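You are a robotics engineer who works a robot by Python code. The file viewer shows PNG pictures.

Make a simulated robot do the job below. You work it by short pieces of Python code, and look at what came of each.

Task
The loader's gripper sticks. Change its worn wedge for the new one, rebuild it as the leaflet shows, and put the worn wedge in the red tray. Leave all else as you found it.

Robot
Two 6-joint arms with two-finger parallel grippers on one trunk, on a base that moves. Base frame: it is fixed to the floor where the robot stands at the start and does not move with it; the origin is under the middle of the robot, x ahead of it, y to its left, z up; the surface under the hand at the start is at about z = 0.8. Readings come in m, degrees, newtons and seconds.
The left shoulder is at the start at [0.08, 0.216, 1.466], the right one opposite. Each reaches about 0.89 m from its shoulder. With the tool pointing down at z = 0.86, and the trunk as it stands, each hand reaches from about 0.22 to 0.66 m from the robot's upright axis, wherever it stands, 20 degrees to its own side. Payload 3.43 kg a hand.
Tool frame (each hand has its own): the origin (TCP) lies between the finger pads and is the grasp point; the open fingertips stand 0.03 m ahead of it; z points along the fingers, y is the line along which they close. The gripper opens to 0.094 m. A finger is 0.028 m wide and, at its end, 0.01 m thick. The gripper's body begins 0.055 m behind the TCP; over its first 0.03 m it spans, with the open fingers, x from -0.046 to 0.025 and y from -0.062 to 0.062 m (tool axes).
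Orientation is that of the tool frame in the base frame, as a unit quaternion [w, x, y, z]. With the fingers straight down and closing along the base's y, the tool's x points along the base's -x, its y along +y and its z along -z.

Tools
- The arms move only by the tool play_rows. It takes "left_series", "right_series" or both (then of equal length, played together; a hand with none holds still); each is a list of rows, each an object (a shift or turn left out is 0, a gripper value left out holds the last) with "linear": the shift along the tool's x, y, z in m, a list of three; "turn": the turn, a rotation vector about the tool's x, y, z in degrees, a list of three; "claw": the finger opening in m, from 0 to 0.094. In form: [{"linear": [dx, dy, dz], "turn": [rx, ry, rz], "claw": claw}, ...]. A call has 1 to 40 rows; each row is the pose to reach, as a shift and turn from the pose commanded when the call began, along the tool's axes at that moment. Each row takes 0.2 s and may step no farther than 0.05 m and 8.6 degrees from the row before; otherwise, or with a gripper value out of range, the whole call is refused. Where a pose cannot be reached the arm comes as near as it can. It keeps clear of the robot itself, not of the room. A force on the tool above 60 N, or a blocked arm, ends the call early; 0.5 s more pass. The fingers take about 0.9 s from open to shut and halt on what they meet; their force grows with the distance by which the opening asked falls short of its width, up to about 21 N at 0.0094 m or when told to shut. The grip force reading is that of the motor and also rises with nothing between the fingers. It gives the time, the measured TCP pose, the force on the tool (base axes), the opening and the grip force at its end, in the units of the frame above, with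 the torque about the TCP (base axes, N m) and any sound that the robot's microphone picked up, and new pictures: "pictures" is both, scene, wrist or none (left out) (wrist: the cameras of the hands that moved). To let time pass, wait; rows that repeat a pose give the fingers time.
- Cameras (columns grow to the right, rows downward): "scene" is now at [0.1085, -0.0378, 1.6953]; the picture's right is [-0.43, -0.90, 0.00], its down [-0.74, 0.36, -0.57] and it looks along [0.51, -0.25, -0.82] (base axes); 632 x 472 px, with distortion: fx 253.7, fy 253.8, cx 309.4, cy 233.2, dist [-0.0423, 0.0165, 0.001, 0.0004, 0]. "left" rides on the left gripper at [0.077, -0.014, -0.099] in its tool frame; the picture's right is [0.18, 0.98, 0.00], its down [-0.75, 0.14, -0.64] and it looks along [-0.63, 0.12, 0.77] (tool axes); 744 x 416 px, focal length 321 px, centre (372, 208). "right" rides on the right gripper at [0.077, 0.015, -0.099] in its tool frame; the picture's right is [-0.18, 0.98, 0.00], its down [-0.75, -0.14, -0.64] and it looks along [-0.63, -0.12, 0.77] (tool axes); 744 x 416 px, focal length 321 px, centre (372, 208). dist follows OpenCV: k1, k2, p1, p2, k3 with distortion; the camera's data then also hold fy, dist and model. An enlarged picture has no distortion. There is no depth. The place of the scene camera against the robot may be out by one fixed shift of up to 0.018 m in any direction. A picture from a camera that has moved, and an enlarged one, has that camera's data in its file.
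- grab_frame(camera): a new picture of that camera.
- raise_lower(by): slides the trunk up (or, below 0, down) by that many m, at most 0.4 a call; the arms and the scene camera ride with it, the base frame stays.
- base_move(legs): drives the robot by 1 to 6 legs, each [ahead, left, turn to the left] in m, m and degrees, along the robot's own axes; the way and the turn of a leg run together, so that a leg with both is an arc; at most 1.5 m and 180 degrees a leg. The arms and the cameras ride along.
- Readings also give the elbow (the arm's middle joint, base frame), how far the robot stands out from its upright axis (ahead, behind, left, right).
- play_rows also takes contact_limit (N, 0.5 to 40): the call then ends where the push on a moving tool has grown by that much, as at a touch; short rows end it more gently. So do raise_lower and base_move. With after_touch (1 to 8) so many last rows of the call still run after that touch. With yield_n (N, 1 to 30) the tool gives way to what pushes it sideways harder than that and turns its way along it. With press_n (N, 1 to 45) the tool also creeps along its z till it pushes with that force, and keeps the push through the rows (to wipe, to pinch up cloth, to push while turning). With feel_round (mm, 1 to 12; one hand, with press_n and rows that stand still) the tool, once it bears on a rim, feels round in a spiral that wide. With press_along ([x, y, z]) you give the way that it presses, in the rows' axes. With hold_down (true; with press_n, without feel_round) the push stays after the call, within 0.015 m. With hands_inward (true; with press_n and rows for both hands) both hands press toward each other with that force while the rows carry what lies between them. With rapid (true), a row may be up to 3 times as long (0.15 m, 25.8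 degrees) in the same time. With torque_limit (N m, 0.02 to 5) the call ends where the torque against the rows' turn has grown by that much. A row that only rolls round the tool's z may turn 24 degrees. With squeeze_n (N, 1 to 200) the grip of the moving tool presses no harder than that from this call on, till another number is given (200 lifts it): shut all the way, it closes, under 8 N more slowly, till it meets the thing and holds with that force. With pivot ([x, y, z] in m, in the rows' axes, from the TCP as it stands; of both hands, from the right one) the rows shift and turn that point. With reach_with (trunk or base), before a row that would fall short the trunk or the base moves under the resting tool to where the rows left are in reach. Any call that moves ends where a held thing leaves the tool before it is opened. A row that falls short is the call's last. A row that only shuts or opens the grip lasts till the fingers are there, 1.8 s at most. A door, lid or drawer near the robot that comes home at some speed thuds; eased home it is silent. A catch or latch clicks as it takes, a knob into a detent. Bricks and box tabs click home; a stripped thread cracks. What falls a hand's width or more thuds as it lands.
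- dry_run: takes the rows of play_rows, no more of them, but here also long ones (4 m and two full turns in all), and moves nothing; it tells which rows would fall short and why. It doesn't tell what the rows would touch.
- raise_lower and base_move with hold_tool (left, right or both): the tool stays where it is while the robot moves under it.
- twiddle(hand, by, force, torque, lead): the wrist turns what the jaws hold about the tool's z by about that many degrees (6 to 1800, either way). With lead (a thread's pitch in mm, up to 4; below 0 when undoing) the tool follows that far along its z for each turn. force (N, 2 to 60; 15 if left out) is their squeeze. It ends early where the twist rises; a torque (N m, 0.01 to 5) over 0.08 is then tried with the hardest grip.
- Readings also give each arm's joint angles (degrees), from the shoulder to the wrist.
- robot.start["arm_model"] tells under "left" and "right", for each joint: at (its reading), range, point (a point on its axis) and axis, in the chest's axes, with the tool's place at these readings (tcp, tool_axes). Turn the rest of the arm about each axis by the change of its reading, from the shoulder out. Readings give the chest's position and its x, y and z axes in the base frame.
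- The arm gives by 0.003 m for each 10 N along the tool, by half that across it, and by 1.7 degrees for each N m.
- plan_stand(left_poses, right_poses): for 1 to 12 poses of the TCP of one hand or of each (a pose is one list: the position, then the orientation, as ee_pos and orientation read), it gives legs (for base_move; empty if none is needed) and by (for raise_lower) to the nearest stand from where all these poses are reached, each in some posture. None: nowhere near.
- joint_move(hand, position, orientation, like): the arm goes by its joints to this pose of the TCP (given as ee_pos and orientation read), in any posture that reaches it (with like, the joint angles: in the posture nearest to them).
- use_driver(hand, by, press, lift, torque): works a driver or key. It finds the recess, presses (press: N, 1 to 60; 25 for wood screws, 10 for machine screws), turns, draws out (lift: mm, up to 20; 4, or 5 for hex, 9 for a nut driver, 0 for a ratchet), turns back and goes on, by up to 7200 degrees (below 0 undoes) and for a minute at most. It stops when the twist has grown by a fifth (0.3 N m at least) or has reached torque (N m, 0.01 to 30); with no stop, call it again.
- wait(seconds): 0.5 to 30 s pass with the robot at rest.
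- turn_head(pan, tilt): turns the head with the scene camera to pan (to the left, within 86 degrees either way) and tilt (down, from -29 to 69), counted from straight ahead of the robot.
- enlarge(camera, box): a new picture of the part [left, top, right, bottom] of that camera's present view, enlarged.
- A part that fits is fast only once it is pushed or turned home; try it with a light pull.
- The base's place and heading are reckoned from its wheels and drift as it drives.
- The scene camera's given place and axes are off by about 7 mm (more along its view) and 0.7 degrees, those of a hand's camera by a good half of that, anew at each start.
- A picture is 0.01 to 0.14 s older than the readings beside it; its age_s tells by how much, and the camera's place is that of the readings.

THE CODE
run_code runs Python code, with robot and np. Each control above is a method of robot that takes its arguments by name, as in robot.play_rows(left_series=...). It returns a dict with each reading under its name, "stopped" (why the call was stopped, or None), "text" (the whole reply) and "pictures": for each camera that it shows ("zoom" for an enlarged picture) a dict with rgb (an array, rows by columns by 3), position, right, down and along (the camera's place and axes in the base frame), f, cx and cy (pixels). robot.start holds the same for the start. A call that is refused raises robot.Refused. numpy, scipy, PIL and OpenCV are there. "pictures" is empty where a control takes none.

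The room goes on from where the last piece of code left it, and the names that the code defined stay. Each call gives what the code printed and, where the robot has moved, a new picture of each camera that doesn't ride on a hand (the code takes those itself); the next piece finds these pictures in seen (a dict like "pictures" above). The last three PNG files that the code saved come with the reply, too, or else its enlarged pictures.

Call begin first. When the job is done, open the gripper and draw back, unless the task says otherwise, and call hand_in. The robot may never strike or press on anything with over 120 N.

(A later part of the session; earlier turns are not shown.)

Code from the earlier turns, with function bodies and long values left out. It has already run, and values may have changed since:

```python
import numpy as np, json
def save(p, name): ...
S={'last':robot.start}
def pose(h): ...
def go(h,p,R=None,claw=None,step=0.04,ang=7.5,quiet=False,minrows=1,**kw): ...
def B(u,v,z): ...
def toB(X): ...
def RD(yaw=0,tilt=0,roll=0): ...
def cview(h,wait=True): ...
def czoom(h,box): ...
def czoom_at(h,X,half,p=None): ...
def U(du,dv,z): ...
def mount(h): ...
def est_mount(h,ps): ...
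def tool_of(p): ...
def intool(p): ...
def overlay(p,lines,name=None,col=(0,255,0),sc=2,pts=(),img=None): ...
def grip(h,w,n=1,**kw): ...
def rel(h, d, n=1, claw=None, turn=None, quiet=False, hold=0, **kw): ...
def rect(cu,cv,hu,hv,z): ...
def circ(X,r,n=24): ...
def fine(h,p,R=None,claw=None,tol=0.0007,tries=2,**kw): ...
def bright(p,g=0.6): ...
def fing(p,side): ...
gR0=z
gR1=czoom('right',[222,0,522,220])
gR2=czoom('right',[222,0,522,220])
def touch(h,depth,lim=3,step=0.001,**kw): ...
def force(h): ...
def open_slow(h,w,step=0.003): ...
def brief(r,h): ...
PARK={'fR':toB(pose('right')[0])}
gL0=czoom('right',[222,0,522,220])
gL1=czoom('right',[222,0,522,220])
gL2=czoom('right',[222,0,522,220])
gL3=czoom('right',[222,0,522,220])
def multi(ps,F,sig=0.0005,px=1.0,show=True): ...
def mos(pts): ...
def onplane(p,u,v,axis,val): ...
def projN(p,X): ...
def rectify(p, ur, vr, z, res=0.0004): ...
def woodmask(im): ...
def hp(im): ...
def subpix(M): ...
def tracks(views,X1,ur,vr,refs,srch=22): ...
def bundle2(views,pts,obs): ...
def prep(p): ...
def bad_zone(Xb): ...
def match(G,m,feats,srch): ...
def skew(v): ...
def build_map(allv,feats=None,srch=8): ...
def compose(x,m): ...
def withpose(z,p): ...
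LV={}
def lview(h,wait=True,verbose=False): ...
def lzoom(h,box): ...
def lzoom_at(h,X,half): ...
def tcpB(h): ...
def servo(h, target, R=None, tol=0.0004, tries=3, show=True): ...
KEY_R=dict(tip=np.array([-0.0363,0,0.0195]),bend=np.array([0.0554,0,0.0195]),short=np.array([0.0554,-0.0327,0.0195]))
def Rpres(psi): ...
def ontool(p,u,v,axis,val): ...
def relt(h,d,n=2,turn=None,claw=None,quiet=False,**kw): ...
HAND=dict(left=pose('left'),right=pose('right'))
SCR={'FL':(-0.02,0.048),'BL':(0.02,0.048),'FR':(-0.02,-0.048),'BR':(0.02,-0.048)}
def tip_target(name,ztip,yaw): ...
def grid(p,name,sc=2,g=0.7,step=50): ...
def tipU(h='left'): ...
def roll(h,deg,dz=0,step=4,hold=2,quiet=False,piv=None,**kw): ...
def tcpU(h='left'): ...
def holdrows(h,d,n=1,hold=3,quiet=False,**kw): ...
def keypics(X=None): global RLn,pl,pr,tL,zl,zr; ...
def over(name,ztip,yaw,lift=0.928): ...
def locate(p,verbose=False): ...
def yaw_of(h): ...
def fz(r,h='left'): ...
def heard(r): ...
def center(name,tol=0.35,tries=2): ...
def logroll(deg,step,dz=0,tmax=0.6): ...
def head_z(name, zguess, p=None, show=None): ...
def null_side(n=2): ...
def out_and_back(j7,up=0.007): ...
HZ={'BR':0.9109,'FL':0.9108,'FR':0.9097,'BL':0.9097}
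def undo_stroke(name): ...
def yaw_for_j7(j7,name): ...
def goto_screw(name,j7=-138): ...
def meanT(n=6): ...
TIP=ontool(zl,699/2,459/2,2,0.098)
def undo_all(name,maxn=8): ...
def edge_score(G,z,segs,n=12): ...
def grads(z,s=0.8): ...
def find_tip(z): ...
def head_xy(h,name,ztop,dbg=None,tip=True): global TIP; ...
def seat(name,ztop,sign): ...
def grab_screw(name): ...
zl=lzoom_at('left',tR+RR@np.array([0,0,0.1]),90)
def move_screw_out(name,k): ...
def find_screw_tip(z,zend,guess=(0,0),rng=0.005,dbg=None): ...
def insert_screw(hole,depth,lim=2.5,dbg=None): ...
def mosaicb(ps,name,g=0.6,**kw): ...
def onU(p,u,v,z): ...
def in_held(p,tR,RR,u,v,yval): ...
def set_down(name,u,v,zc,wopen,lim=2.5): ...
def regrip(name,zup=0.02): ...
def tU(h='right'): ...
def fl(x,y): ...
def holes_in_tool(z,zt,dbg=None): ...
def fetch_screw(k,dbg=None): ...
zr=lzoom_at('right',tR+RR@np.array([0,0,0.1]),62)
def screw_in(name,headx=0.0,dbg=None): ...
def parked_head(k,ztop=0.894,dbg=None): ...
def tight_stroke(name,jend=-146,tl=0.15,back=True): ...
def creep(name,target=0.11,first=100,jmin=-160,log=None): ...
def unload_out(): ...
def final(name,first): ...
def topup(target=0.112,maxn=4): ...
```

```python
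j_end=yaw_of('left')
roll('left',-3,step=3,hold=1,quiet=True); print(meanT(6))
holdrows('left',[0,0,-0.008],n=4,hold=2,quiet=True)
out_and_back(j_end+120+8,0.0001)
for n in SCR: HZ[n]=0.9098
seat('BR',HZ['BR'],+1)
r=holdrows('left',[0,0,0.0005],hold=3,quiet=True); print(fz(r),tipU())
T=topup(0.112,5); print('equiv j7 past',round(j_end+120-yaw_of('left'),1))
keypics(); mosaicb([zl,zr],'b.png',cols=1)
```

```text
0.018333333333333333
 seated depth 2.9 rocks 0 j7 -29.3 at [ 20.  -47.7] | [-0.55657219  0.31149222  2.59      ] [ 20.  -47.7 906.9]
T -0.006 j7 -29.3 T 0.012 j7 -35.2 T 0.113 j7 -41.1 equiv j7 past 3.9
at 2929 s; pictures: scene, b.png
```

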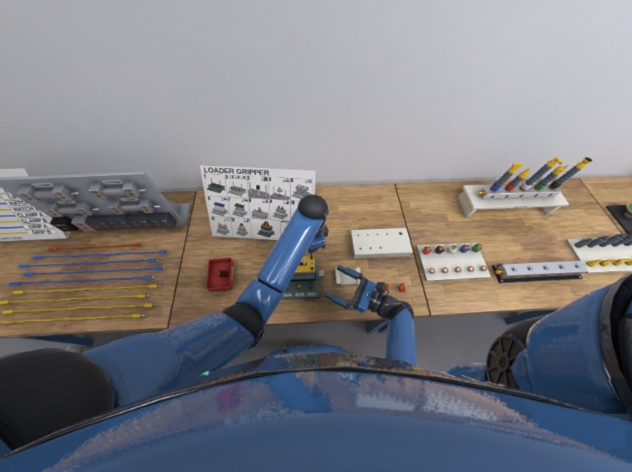

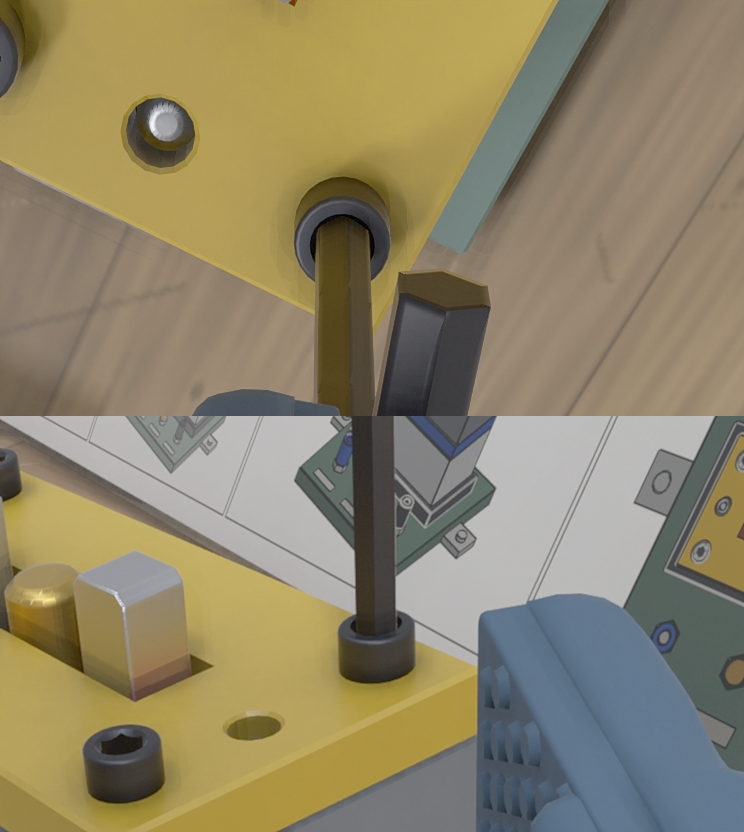

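```python
roll('left',7,step=4,hold=1,quiet=True,torque_limit=0.2); print('BR',meanT(16),yaw_of('left'))
def unload_only():
    for k in range(3):
        roll('left',-2.5,step=3,hold=1,quiet=True); T=meanT(6)
        if T<0.03: break
    r=holdrows('left',[0,0,-0.008],n=4,hold=2,quiet=True); print('out',round(T,3),np.round(fz(r),1),tipU())
unload_only()
def recheck(name,j7):
    goto_screw(name,j7)
    if not seat(name,HZ[name],+1): return
    r=holdrows('left',[0,0,0.0005],hold=3,quiet=True)
    for k in range(9):
        r=roll('left',4,step=4,hold=1,quiet=True,torque_limit=0.25)
        T=meanT(4)
        if T>0.06: T=meanT(14)
        print((yaw_of('left'),round(T,3)),end=' ')
        if T>=0.11 or r['stopped'] or heard(r): print(r['stopped'],heard(r)); break
    unload_only()
recheck('FL',-127+120+8)
```

```text
BR 0.101875 -48.3
out 0.005 [-0.1  0.2  0.2] [ 20.9 -48.1 913.4]
left servo at [ 0.541  -0.0183  1.0112] err mm [-0.23  0.31 -0.39] turn [0. 0. 0.] k 1 n 48
 seated depth 3.2 rocks 0 j7 2.3 at [-20.   48.5] | (-1.6, np.float64(0.028)) (-5.5, np.float64(0.076)) (-9.4, np.float64(0.106)) (-13.3, np.float64(0.131)) None []
out 0.023 [-0.   0.1 -0.2] [-20.5  48.  913.2]
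at 2999 s; pictures: scene, 5202_zoom.png, 5206_zoom.png, 5210_zoom.png
```

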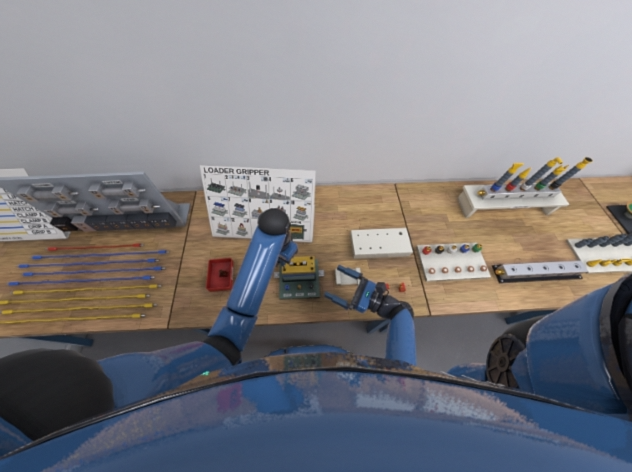

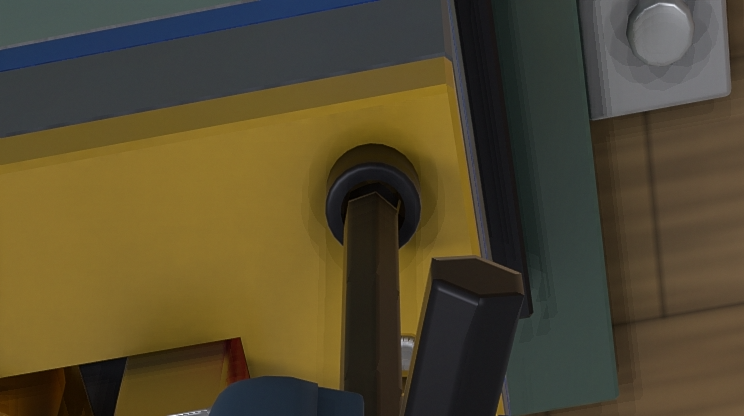

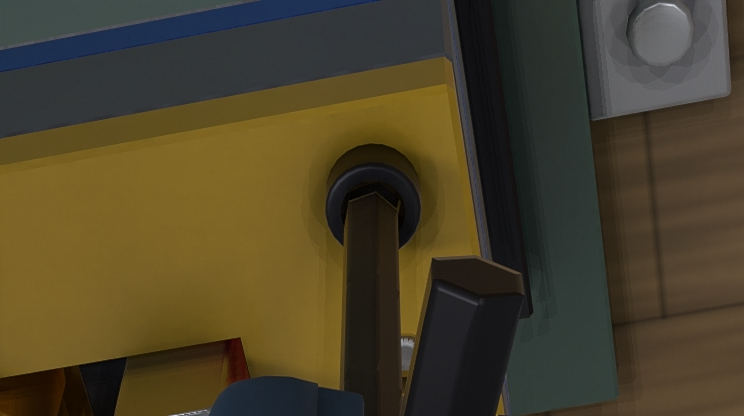

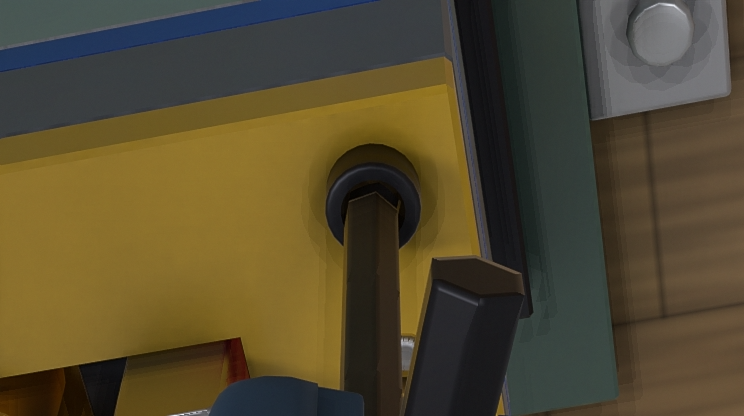

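```python
recheck('BL',-125.7+120+8)
recheck('FR',-157.4+120+8)
recheck('BR',-48.3+8)
for n in SCR: print(n,[float(x) for x in head_z(n,0.9098)])
lview('right',False); z=lzoom_at('right',U(0,0,0.91),80); mosaicb([z],'a.png',cols=1,scale=2)
```

```text
left servo at [ 0.5813 -0.0191  1.0104] err mm [-0.19  0.39  0.4 ] turn [0. 0. 0.] k 2 n 38
 seated depth 1.7 rocks 0 j7 3.6 at [20.5 47.5] | (-0.4, np.float64(0.008)) (-4.2, np.float64(0.082)) (-8.3, np.float64(0.103)) (-12.9, np.float64(0.105)) (-16.6, np.float64(0.087)) (-20.4, np.float64(0.114)) None []
out 0.015 [ 0.2 -0.6 -0. ] [ 19.7  48.7 914.3]
left servo at [ 0.5402 -0.113   1.0109] err mm [ 0.72 -0.96 -0.07] turn [0. 0. 0.] k 4 n 54
 seated depth 2.1 rocks 0 j7 -28.8 at [-19.4 -48. ] | (-32.6, np.float64(0.012)) (-36.7, np.float64(0.056)) (-40.6, np.float64(0.067)) (-44.9, np.float64(0.109)) (-48.9, np.float64(0.084)) (-53.0, np.float64(0.068)) (-57.0, np.float64(0.093)) (-61.1, np.float64(0.114)) None []
out 0.017 [0.2 0.3 0.4] [-19.5 -48.5 913.8]
left servo at [ 0.5808 -0.1141  1.0103] err mm [ 0.04 -0.39  0.51] turn [0. 0. 0.] k 4 n 62
 seated depth 3.2 rocks 0 j7 -39.3 at [ 20.2 -47.7] | (-43.0, np.float64(0.028)) (-47.1, np.float64(0.06)) (-51.1, np.float64(0.076)) (-55.1, np.float64(0.107)) (-59.1, np.float64(0.095)) (-62.8, np.float64(0.104)) (-67.2, np.float64(0.1)) (-71.0, np.float64(0.128)) None []
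out 0.0 [ 0.2  0.  -0. ] [ 20.7 -47.9 913.5]
FL [909.8, -0.6, 0.69]
BL [910.0, -0.6, 0.3]
FR [909.8, -0.6, 0.74]
BR [910.2, -0.6, 0.77]
at 3271 s; pictures: scene, a.png
```

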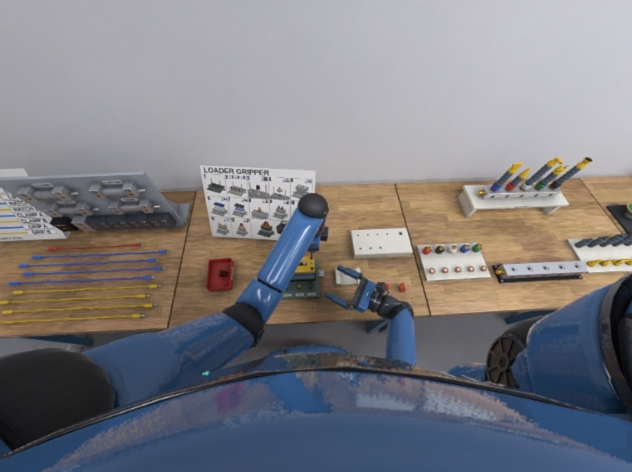

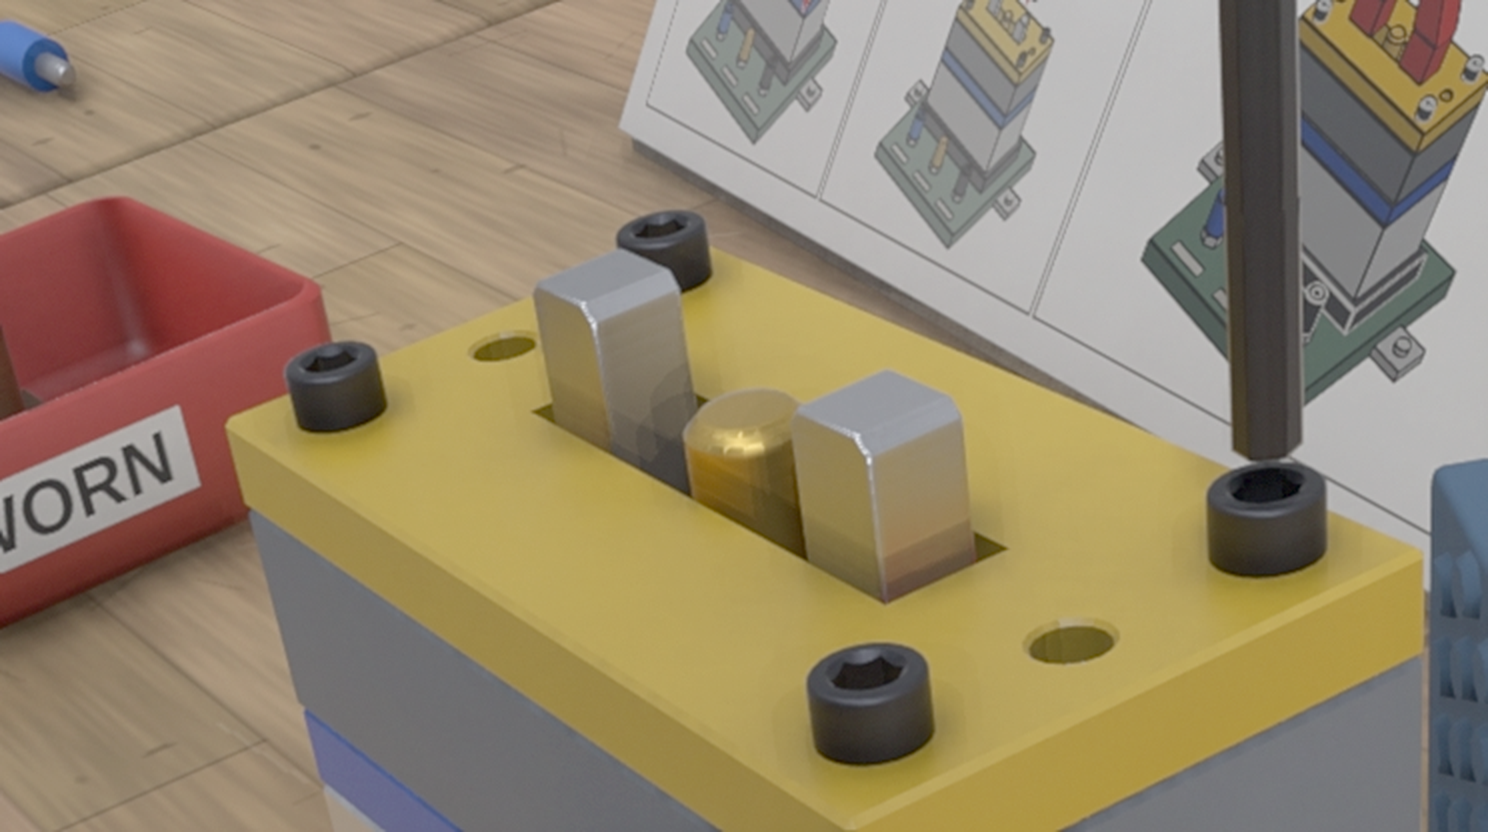

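```python
print(HAND); print(KEY_R); print(TIP)
t,R=pose('left'); rel('left',[0,0,0.934-toB(t+R@TIP)[2]],n=3)
go('left',B(0.53,-0.03,1.03),RD(-50),step=0.02,ang=5)
go('left',B(0.4781,0.0383,1.022),RD(-30),step=0.02,ang=5)
go('right',B(0.45,-0.12,0.9576),Rpres(60),claw=0.03,step=0.02)
go('right',B(0.445,-0.021,0.9576),Rpres(60),step=0.02)
pl=lview('left'); zl=lzoom('left',[312,60,436,130]); TIP=find_tip(zl); print(TIP)
pr=lview('right'); mosaicb([pl,pr],'a.png',cols=1)
```

```text
{'left': (array([ 0.4633, -0.1241,  1.0219]), array([[-0.65090424,  0.75915801, -0.00167031],
       [ 0.75915801,  0.65089625, -0.00363233],
       [-0.00167031, -0.00363233, -0.99999201]])), 'right': (array([ 0.4503, -0.1365,  0.9576]), array([[-0.00412824,  0.65327496,  0.75710949],
       [ 0.00299   , -0.7571045 ,  0.65328695],
       [ 0.99998701,  0.00496068,  0.00117222]]))}
{'tip': array([-0.0363,  0.    ,  0.0195]), 'bend': array([0.0554, 0.    , 0.0195]), 'short': array([ 0.0554, -0.0327,  0.0195])}
[0.00012112 0.0003     0.098     ]
left t 3272.4 B [0.581, -0.114, 1.0338] ypr [-98.4, 0.1, 0.1] F [-0.0, 0.6, 0.0] T [0.0, 0.0, 0.0] w 0.0046 gf 21.2 
left t 3274.8 B [0.531, -0.0295, 1.0295] ypr [-50.2, 0.0, -0.2] F [0.3, -0.8, 0.2] T [-0.02, -0.02, -0.02] w 0.0046 gf 21.3 
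left t 3276.4 B [0.478, 0.0372, 1.0207] ypr [-30.2, 0.1, 0.2] F [0.6, 1.0, -0.9] T [0.03, -0.03, -0.01] w 0.0046 gf 21.4 
right t 3277.9 B [0.4493, -0.1205, 0.9553] ypr [-76.7, 89.6, 43.2] F [-0.1, 0.4, 0.8] T [0.02, 0.02, -0.04] w 0.0302 gf 0.0 
right t 3279.3 B [0.4459, -0.0189, 0.9584] ypr [73.3, 89.7, -166.3] F [1.3, -0.7, -0.2] T [0.0, -0.01, -0.01] w 0.0302 gf 0.1 
[0.00012112 0.0003     0.098     ]
at 3280 s; pictures: scene, a.png
```

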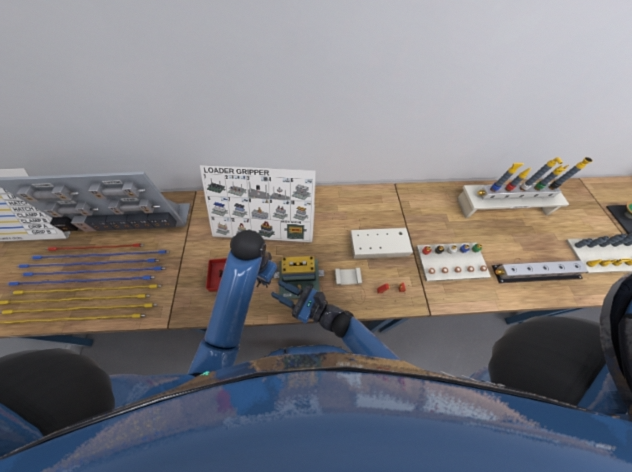

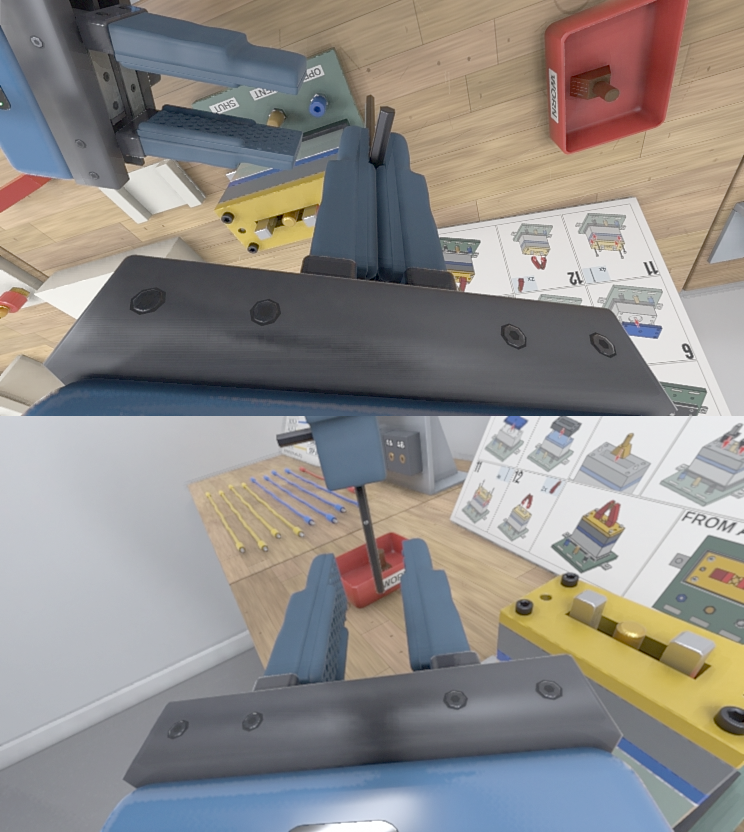

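```python
tL,RLn=tool_of(lview('left'))
Rp=Rpres(60)
kp=tL+RLn@np.array([TIP[0],TIP[1],0.098-0.0363])
tgt=toB(kp-Rp@np.array([0,0,0.0195])); print(tgt, 'raw left',toB(pose('left')[0]),'loc',toB(tL), LV['left'].get('nloc'))
go('right',B(*(tgt-toB(Rp[:,2])*0.015)),Rp,step=0.01,contact_limit=4)
servo('right',tgt,Rp,tol=0.0005,tries=3)
tL,RLn=tool_of(lview('left')); zl=lzoom('left',[292,50,456,150])
pr=lview('right'); zr=lzoom('right',[232,0,512,200]); tR,RR=tool_of(pr)
print('tip in right',np.round(RR.T@(tL+RLn@TIP-tR)*1000,1),'bend',np.round(RR.T@(tL+RLn@np.array([0,0,0.006])-tR)*1000,1))
overlay(zr,[[tL+RLn@TIP,tL+RLn@np.array([0,0,0.006])],[tR+RR@np.array([-0.03,0,0.0195]),tR+RR@np.array([0.03,0,0.0195])]],'a.png')
mosaicb([zl],'b.png',cols=1)
```

```text
[0.4679487  0.02057635 0.95962816] raw left [0.47776745 0.0374779  1.0205    ] loc [0.47762844 0.03680167 1.02131873] 36
right t 3282.6 B [0.4604, 0.0083, 0.9605] ypr [-76.8, 89.8, 43.2] F [0.5, 1.1, -0.4] T [-0.04, -0.0, -0.01] w 0.0302 gf 0.0 
right servo at [0.4678 0.0215 0.9586] err mm [ 0.16 -0.96  1.03] turn [-0.16  0.16  0.28] k 3 n 11
tip in right [-35.3   0.4  18.8] bend [56.7  0.8 18.4]
at 3288 s; pictures: scene, a.png, b.png
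```

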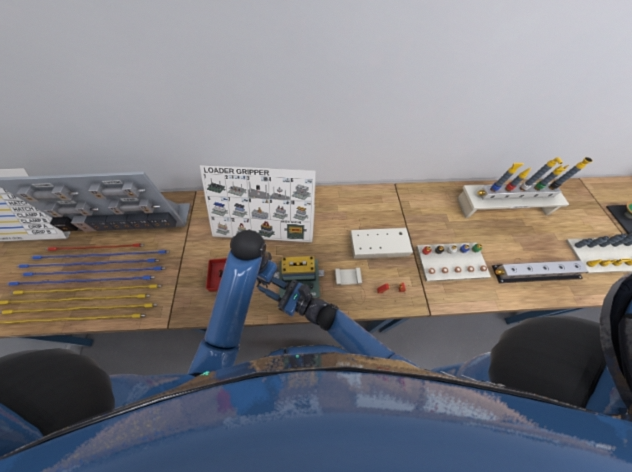

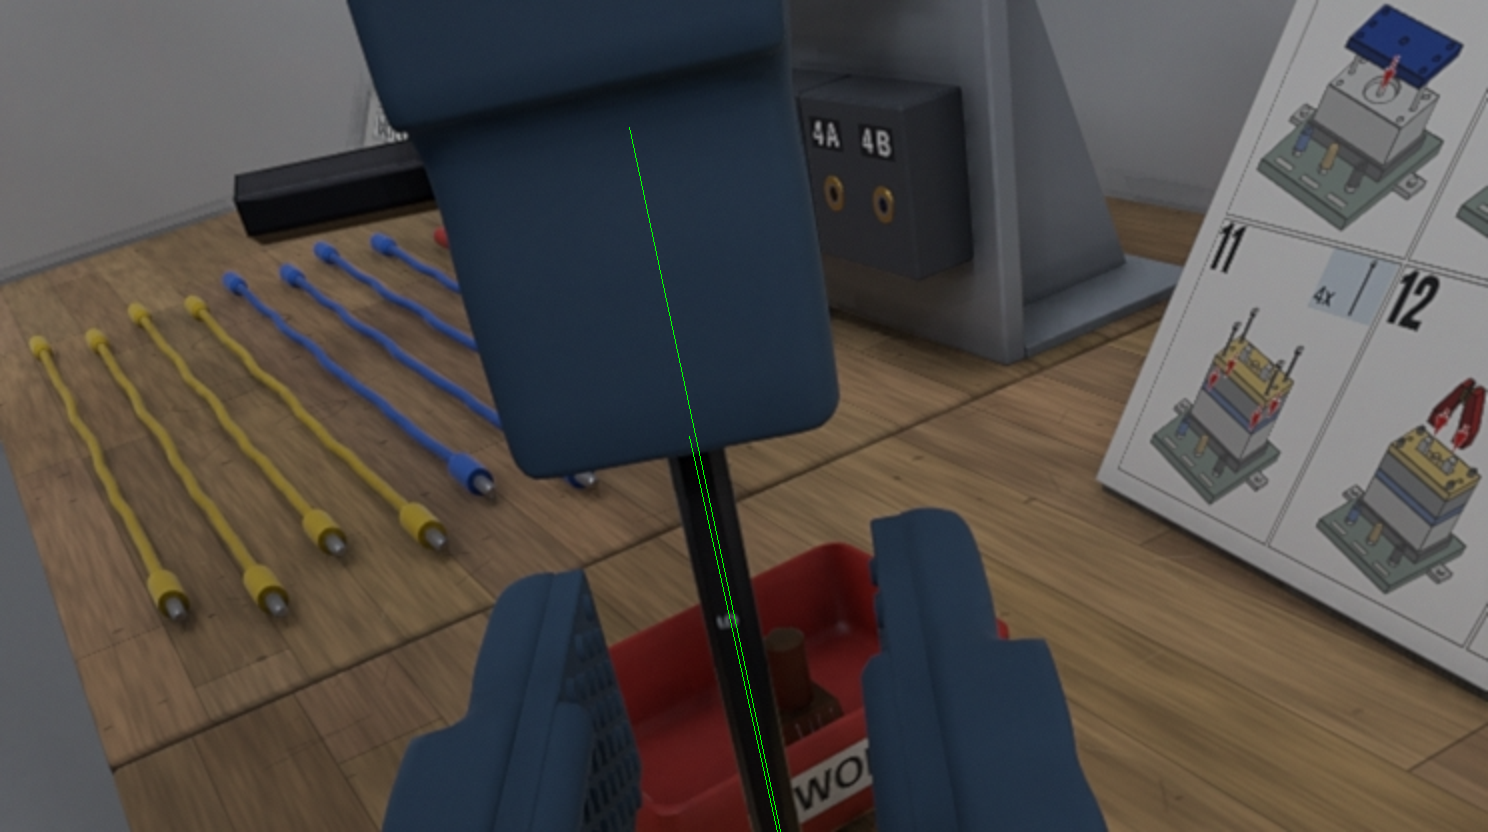

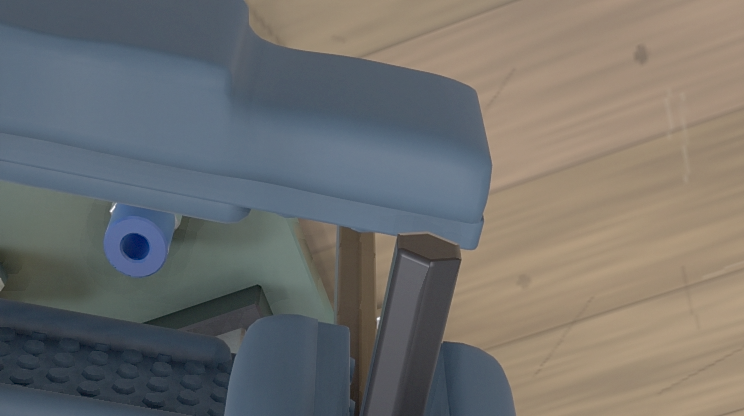

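```python
grip('right',0.012,1); r=grip('right',0.0,2); force('right'); force('left')
assert 0.0035<S['last']['right_gripper_width']<0.0065
tL,RLn=tool_of(lview('left')); tR,RR=tool_of(lview('right'))
KEY_R2={'tip':RR.T@(tL+RLn@TIP-tR),'bend':RR.T@(tL+RLn@np.array([0,0,0.006])-tR)}; print(KEY_R2)
z0=lzoom('right',[232,0,512,200])
open_slow('left',0.04)
force('right'); lview('right'); z1=lzoom('right',[232,0,512,200])
relt('left',[-0.055,0,0],n=6,contact_limit=4)
lview('right'); z2=lzoom('right',[232,0,512,200])
mosaicb([z0,z1,z2],'a.png',cols=2)
```

```text
right t 3288.5 B [0.4678, 0.0219, 0.9589] ypr [53.7, 89.7, 174.0] F [-0.1, -0.2, 0.0] T [-0.05, 0.01, 0.01] w 0.0122 gf 0.1 
right t 3289.5 B [0.4678, 0.0219, 0.9584] ypr [61.6, 89.6, -178.5] F [-0.2, -0.4, 0.5] T [0.03, 0.04, 0.02] w 0.0049 gf 20.8 
right t 3290.1 B [0.4678, 0.0219, 0.9584] ypr [39.9, 89.8, 159.6] F [0.1, 0.2, 0.3] T [0.03, -0.01, -0.01] w 0.0049 gf 20.6 
left t 3290.6 B [0.4778, 0.0375, 1.0203] ypr [-29.7, -0.0, 0.3] F [-0.2, 0.2, -0.2] T [0.01, 0.0, -0.02] w 0.0046 gf 21.1 
{'tip': array([-0.03569916,  0.0005058 ,  0.01902846]), 'bend': array([0.05628949, 0.00102614, 0.01867057])}
left t 3294.3 B [0.4783, 0.0377, 1.0204] ypr [-29.7, 0.0, 0.1] F [-0.0, -0.2, -0.1] T [0.02, -0.02, -0.02] w 0.0401 gf 0.0 
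right t 3294.8 B [0.4677, 0.0208, 0.9579] ypr [58.2, 89.7, 178.2] F [0.1, 0.3, -0.1] T [0.04, 0.01, -0.02] w 0.0049 gf 21.5 
left t 3297.9 B [0.5266, 0.0101, 1.0204] ypr [-29.7, 0.2, 0.1] F [0.2, -0.5, -0.2] T [0.04, -0.03, -0.02] w 0.0401 gf 0.1
at 3298 s; pictures: scene, a.png
```

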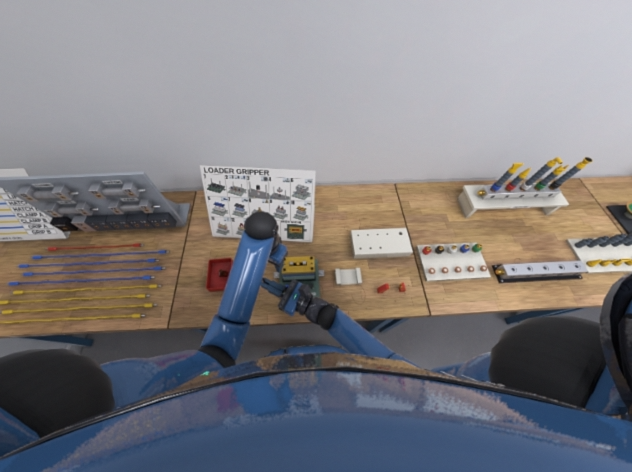

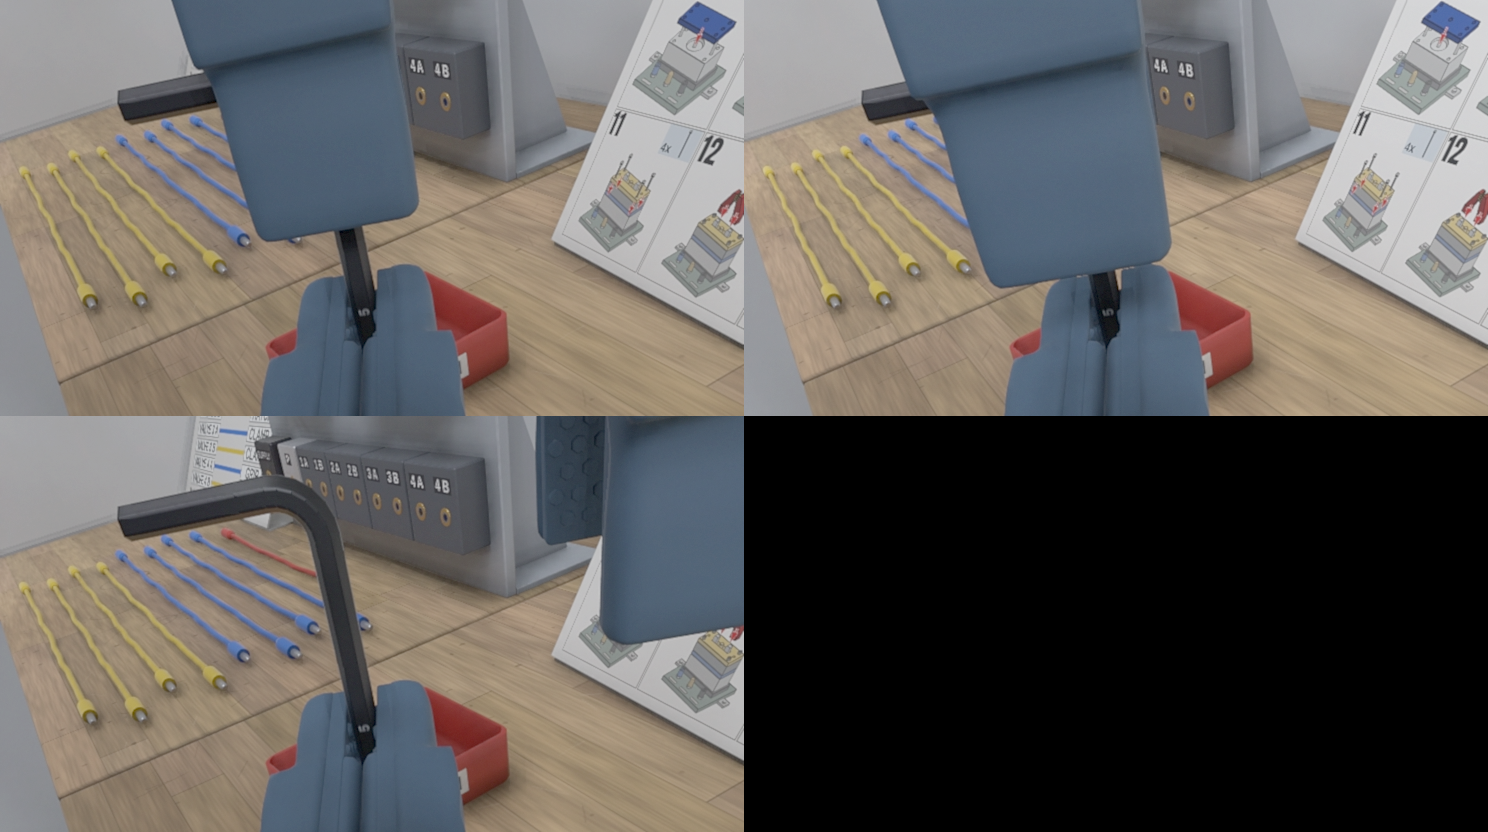

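```python
relt('right',[0,0,-0.06],n=5,contact_limit=4)
go('right',B(0.46,-0.17,0.98),Rpres(60),step=0.02)
go('left',B(0.56,0.15,1.02),RD(-65),step=0.025)
go('right',B(0.47,-0.17,0.98),RD(-120),step=0.02,ang=5)
go('right',B(0.48,-0.20,0.98),RD(-15),ang=6)
go('right',B(0.51,-0.24,0.96),RD(90),ang=6)
go('right',B(0.5261,-0.2401,0.89),RD(90),step=0.02)
pr=lview('right'); z=lzoom('right',[212,0,532,220]); tR,RR=tool_of(pr)
ktip=KEY_R2['tip']; kb=KEY_R2['bend']; ks=kb+[0,-0.0327,0]
overlay(z,[[tR+RR@ktip,tR+RR@kb,tR+RR@ks],[B(0.5266,-0.2038,0.818),B(0.5266,-0.2955,0.818),B(0.5593,-0.2955,0.818)]],'a.png')
```

```text
right t 3301.5 B [0.4365, -0.0314, 0.9586] ypr [53.9, 89.7, 173.7] F [0.4, -0.3, -0.3] T [-0.01, 0.03, 0.01] w 0.0049 gf 21.0 
right t 3303.4 B [0.4603, -0.1686, 0.9786] ypr [84.6, 89.9, -155.0] F [1.3, 0.0, -1.5] T [-0.0, 0.01, 0.02] w 0.0049 gf 21.2 
left t 3305.2 B [0.5605, 0.1495, 1.0217] ypr [-65.5, 0.2, 0.0] F [-1.0, -0.4, 0.1] T [0.0, -0.01, 0.01] w 0.0401 gf 0.1 
right t 3309.6 B [0.4708, -0.1707, 0.9826] ypr [-119.7, -0.7, -0.0] F [-0.1, 0.6, 0.3] T [0.02, -0.02, -0.01] w 0.0049 gf 21.5 
right t 3313.5 B [0.4806, -0.1998, 0.9783] ypr [-15.2, 0.0, 0.0] F [-0.3, 0.2, -0.4] T [0.01, 0.0, 0.0] w 0.0049 gf 21.4 
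right t 3317.5 B [0.5092, -0.2396, 0.9606] ypr [90.0, 0.0, 0.0] F [-0.1, -0.4, 0.1] T [-0.01, 0.03, 0.03] w 0.0049 gf 20.7 
right t 3318.7 B [0.5272, -0.2397, 0.8883] ypr [89.9, -0.1, -0.1] F [-0.7, -0.5, 0.1] T [0.01, 0.0, 0.0] w 0.0049 gf 21.6
at 3319 s; pictures: scene, a.png
```

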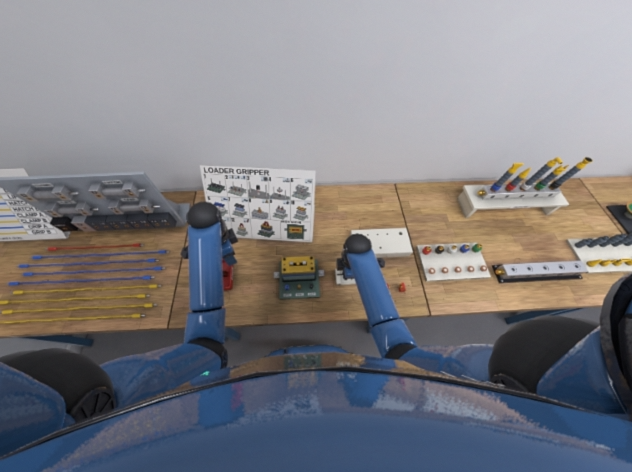

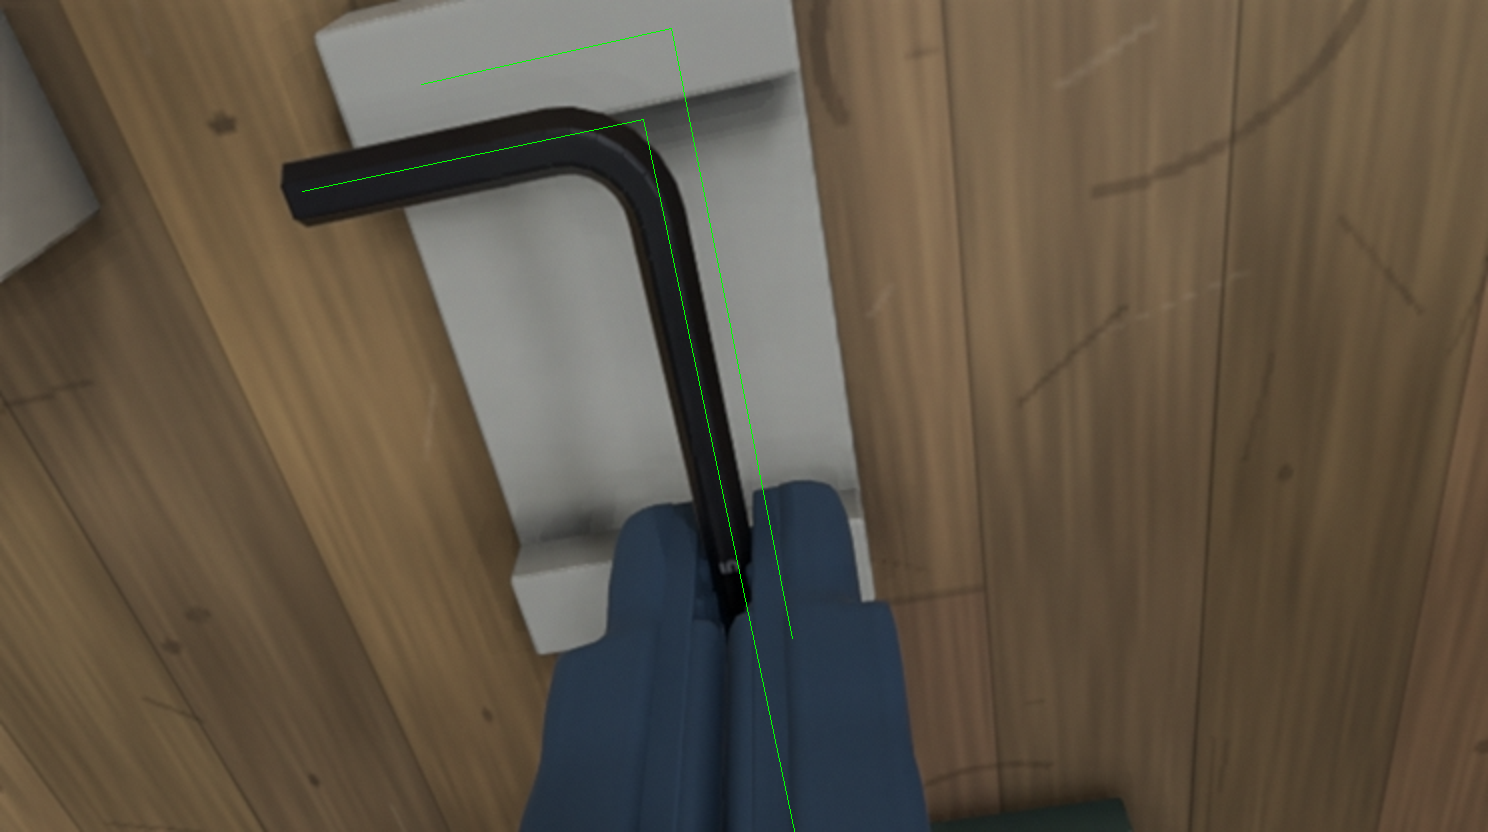

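```python
servo('right',[0.5268,-0.2405,0.845],RD(90),tol=0.0006,tries=3)
r=touch('right',0.011,2.5,step=0.0007)
F_=force('right'); lview('right'); print(tcpB('right'))
if F_[2]<0.5 and r['stopped']: rel('right',[0,0,-0.0005],hold=2)
z0=lzoom('right',[212,0,532,220])
if r['stopped']:
    open_slow('right',0.02); rel('right',[0,0,0.04],n=5,contact_limit=4)
    pr=lview('right'); z=lzoom('right',[212,0,532,220])
    overlay(z,[[B(0.5266,-0.2038,0.818),B(0.5266,-0.2955,0.818),B(0.5593,-0.2955,0.818)]],'a.png')
save(z0,'b.png')
```

```text
right servo at [ 0.5268 -0.2407  0.8449] err mm [-0.01  0.22  0.15] turn [ 0.11 -0.3   0.3 ] k 3 n 22
right t 3326.9 B [0.5263, -0.2407, 0.8376] ypr [89.6, 0.1, 0.3] F [-0.2, 0.6, 0.5] T [0.04, 0.0, 0.02] w 0.0049 gf 20.5 STOP stopped in row 11 (right hand): the force on the tool changed by as much as was asked; the commanded pose now 
right t 3327.4 B [0.5263, -0.2407, 0.8376] ypr [89.6, 0.1, 0.3] F [0.2, -0.1, 0.8] T [0.01, -0.03, -0.02] w 0.0049 gf 21.4 
[ 0.52674721 -0.24055003  0.83787674]
right t 3329.5 B [0.5268, -0.2407, 0.8374] ypr [89.6, 0.1, 0.4] F [-0.1, -0.0, 0.2] T [0.01, 0.03, 0.01] w 0.0173 gf 0.1 
right t 3331.5 B [0.5246, -0.2391, 0.8774] ypr [89.6, 0.1, 0.3] F [1.1, 0.6, -0.8] T [-0.02, 0.0, 0.01] w 0.0204 gf 0.0
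at 3332 s; pictures: scene, a.png, b.png
```

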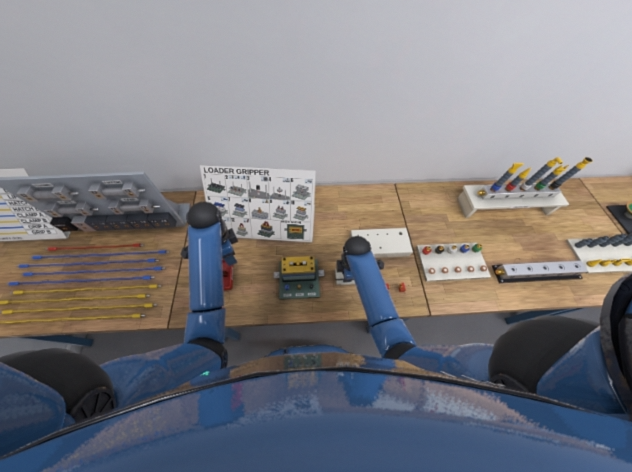

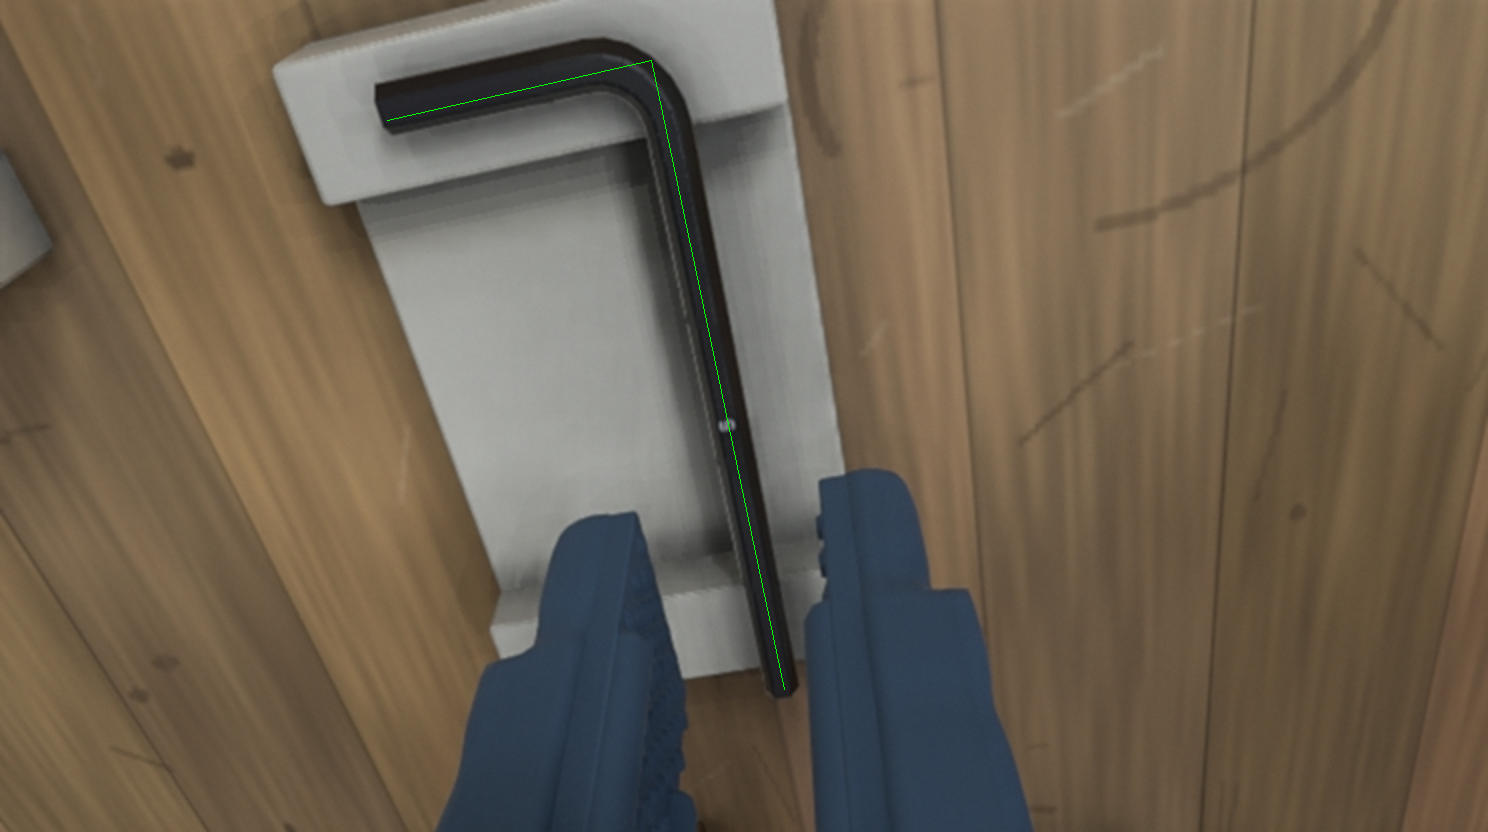

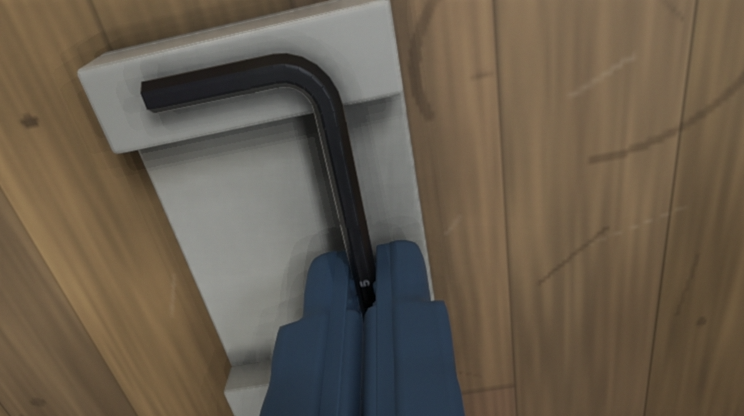

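```python
go('right',B(0.52,-0.26,0.96),RD(90),claw=0.036,step=0.03,quiet=True)
go('right',B(PARK['fL'][0],PARK['fL'][1],0.94),RD(90),step=0.03)
pr=lview('right'); z=lzoom('right',[222,0,522,220]); print(PARK)
mosaicb([z,gL0,gL1,gL2,gL3,gR0,gR1,gR2],'a.png',cols=2)
```

```text
right t 3334.5 B [0.4808, -0.3733, 0.9397] ypr [90.2, -0.1, -0.2] F [-1.6, -0.0, -0.5] T [0.04, -0.03, 0.02] w 0.0356 gf 0.0 
{'fR': array([ 0.4793688 , -0.44774363,  0.8653    ]), 'fL': array([ 0.48095559, -0.37521804,  0.8658    ]), 'cover': array([ 0.65432295, -0.20670608,  0.8318    ]), 'sR': array([ 0.55510571, -0.44457323,  0.85751263]), 'sL': array([ 0.5564842, -0.3693676,  0.8579189])}
at 3335 s; pictures: scene, a.png
```

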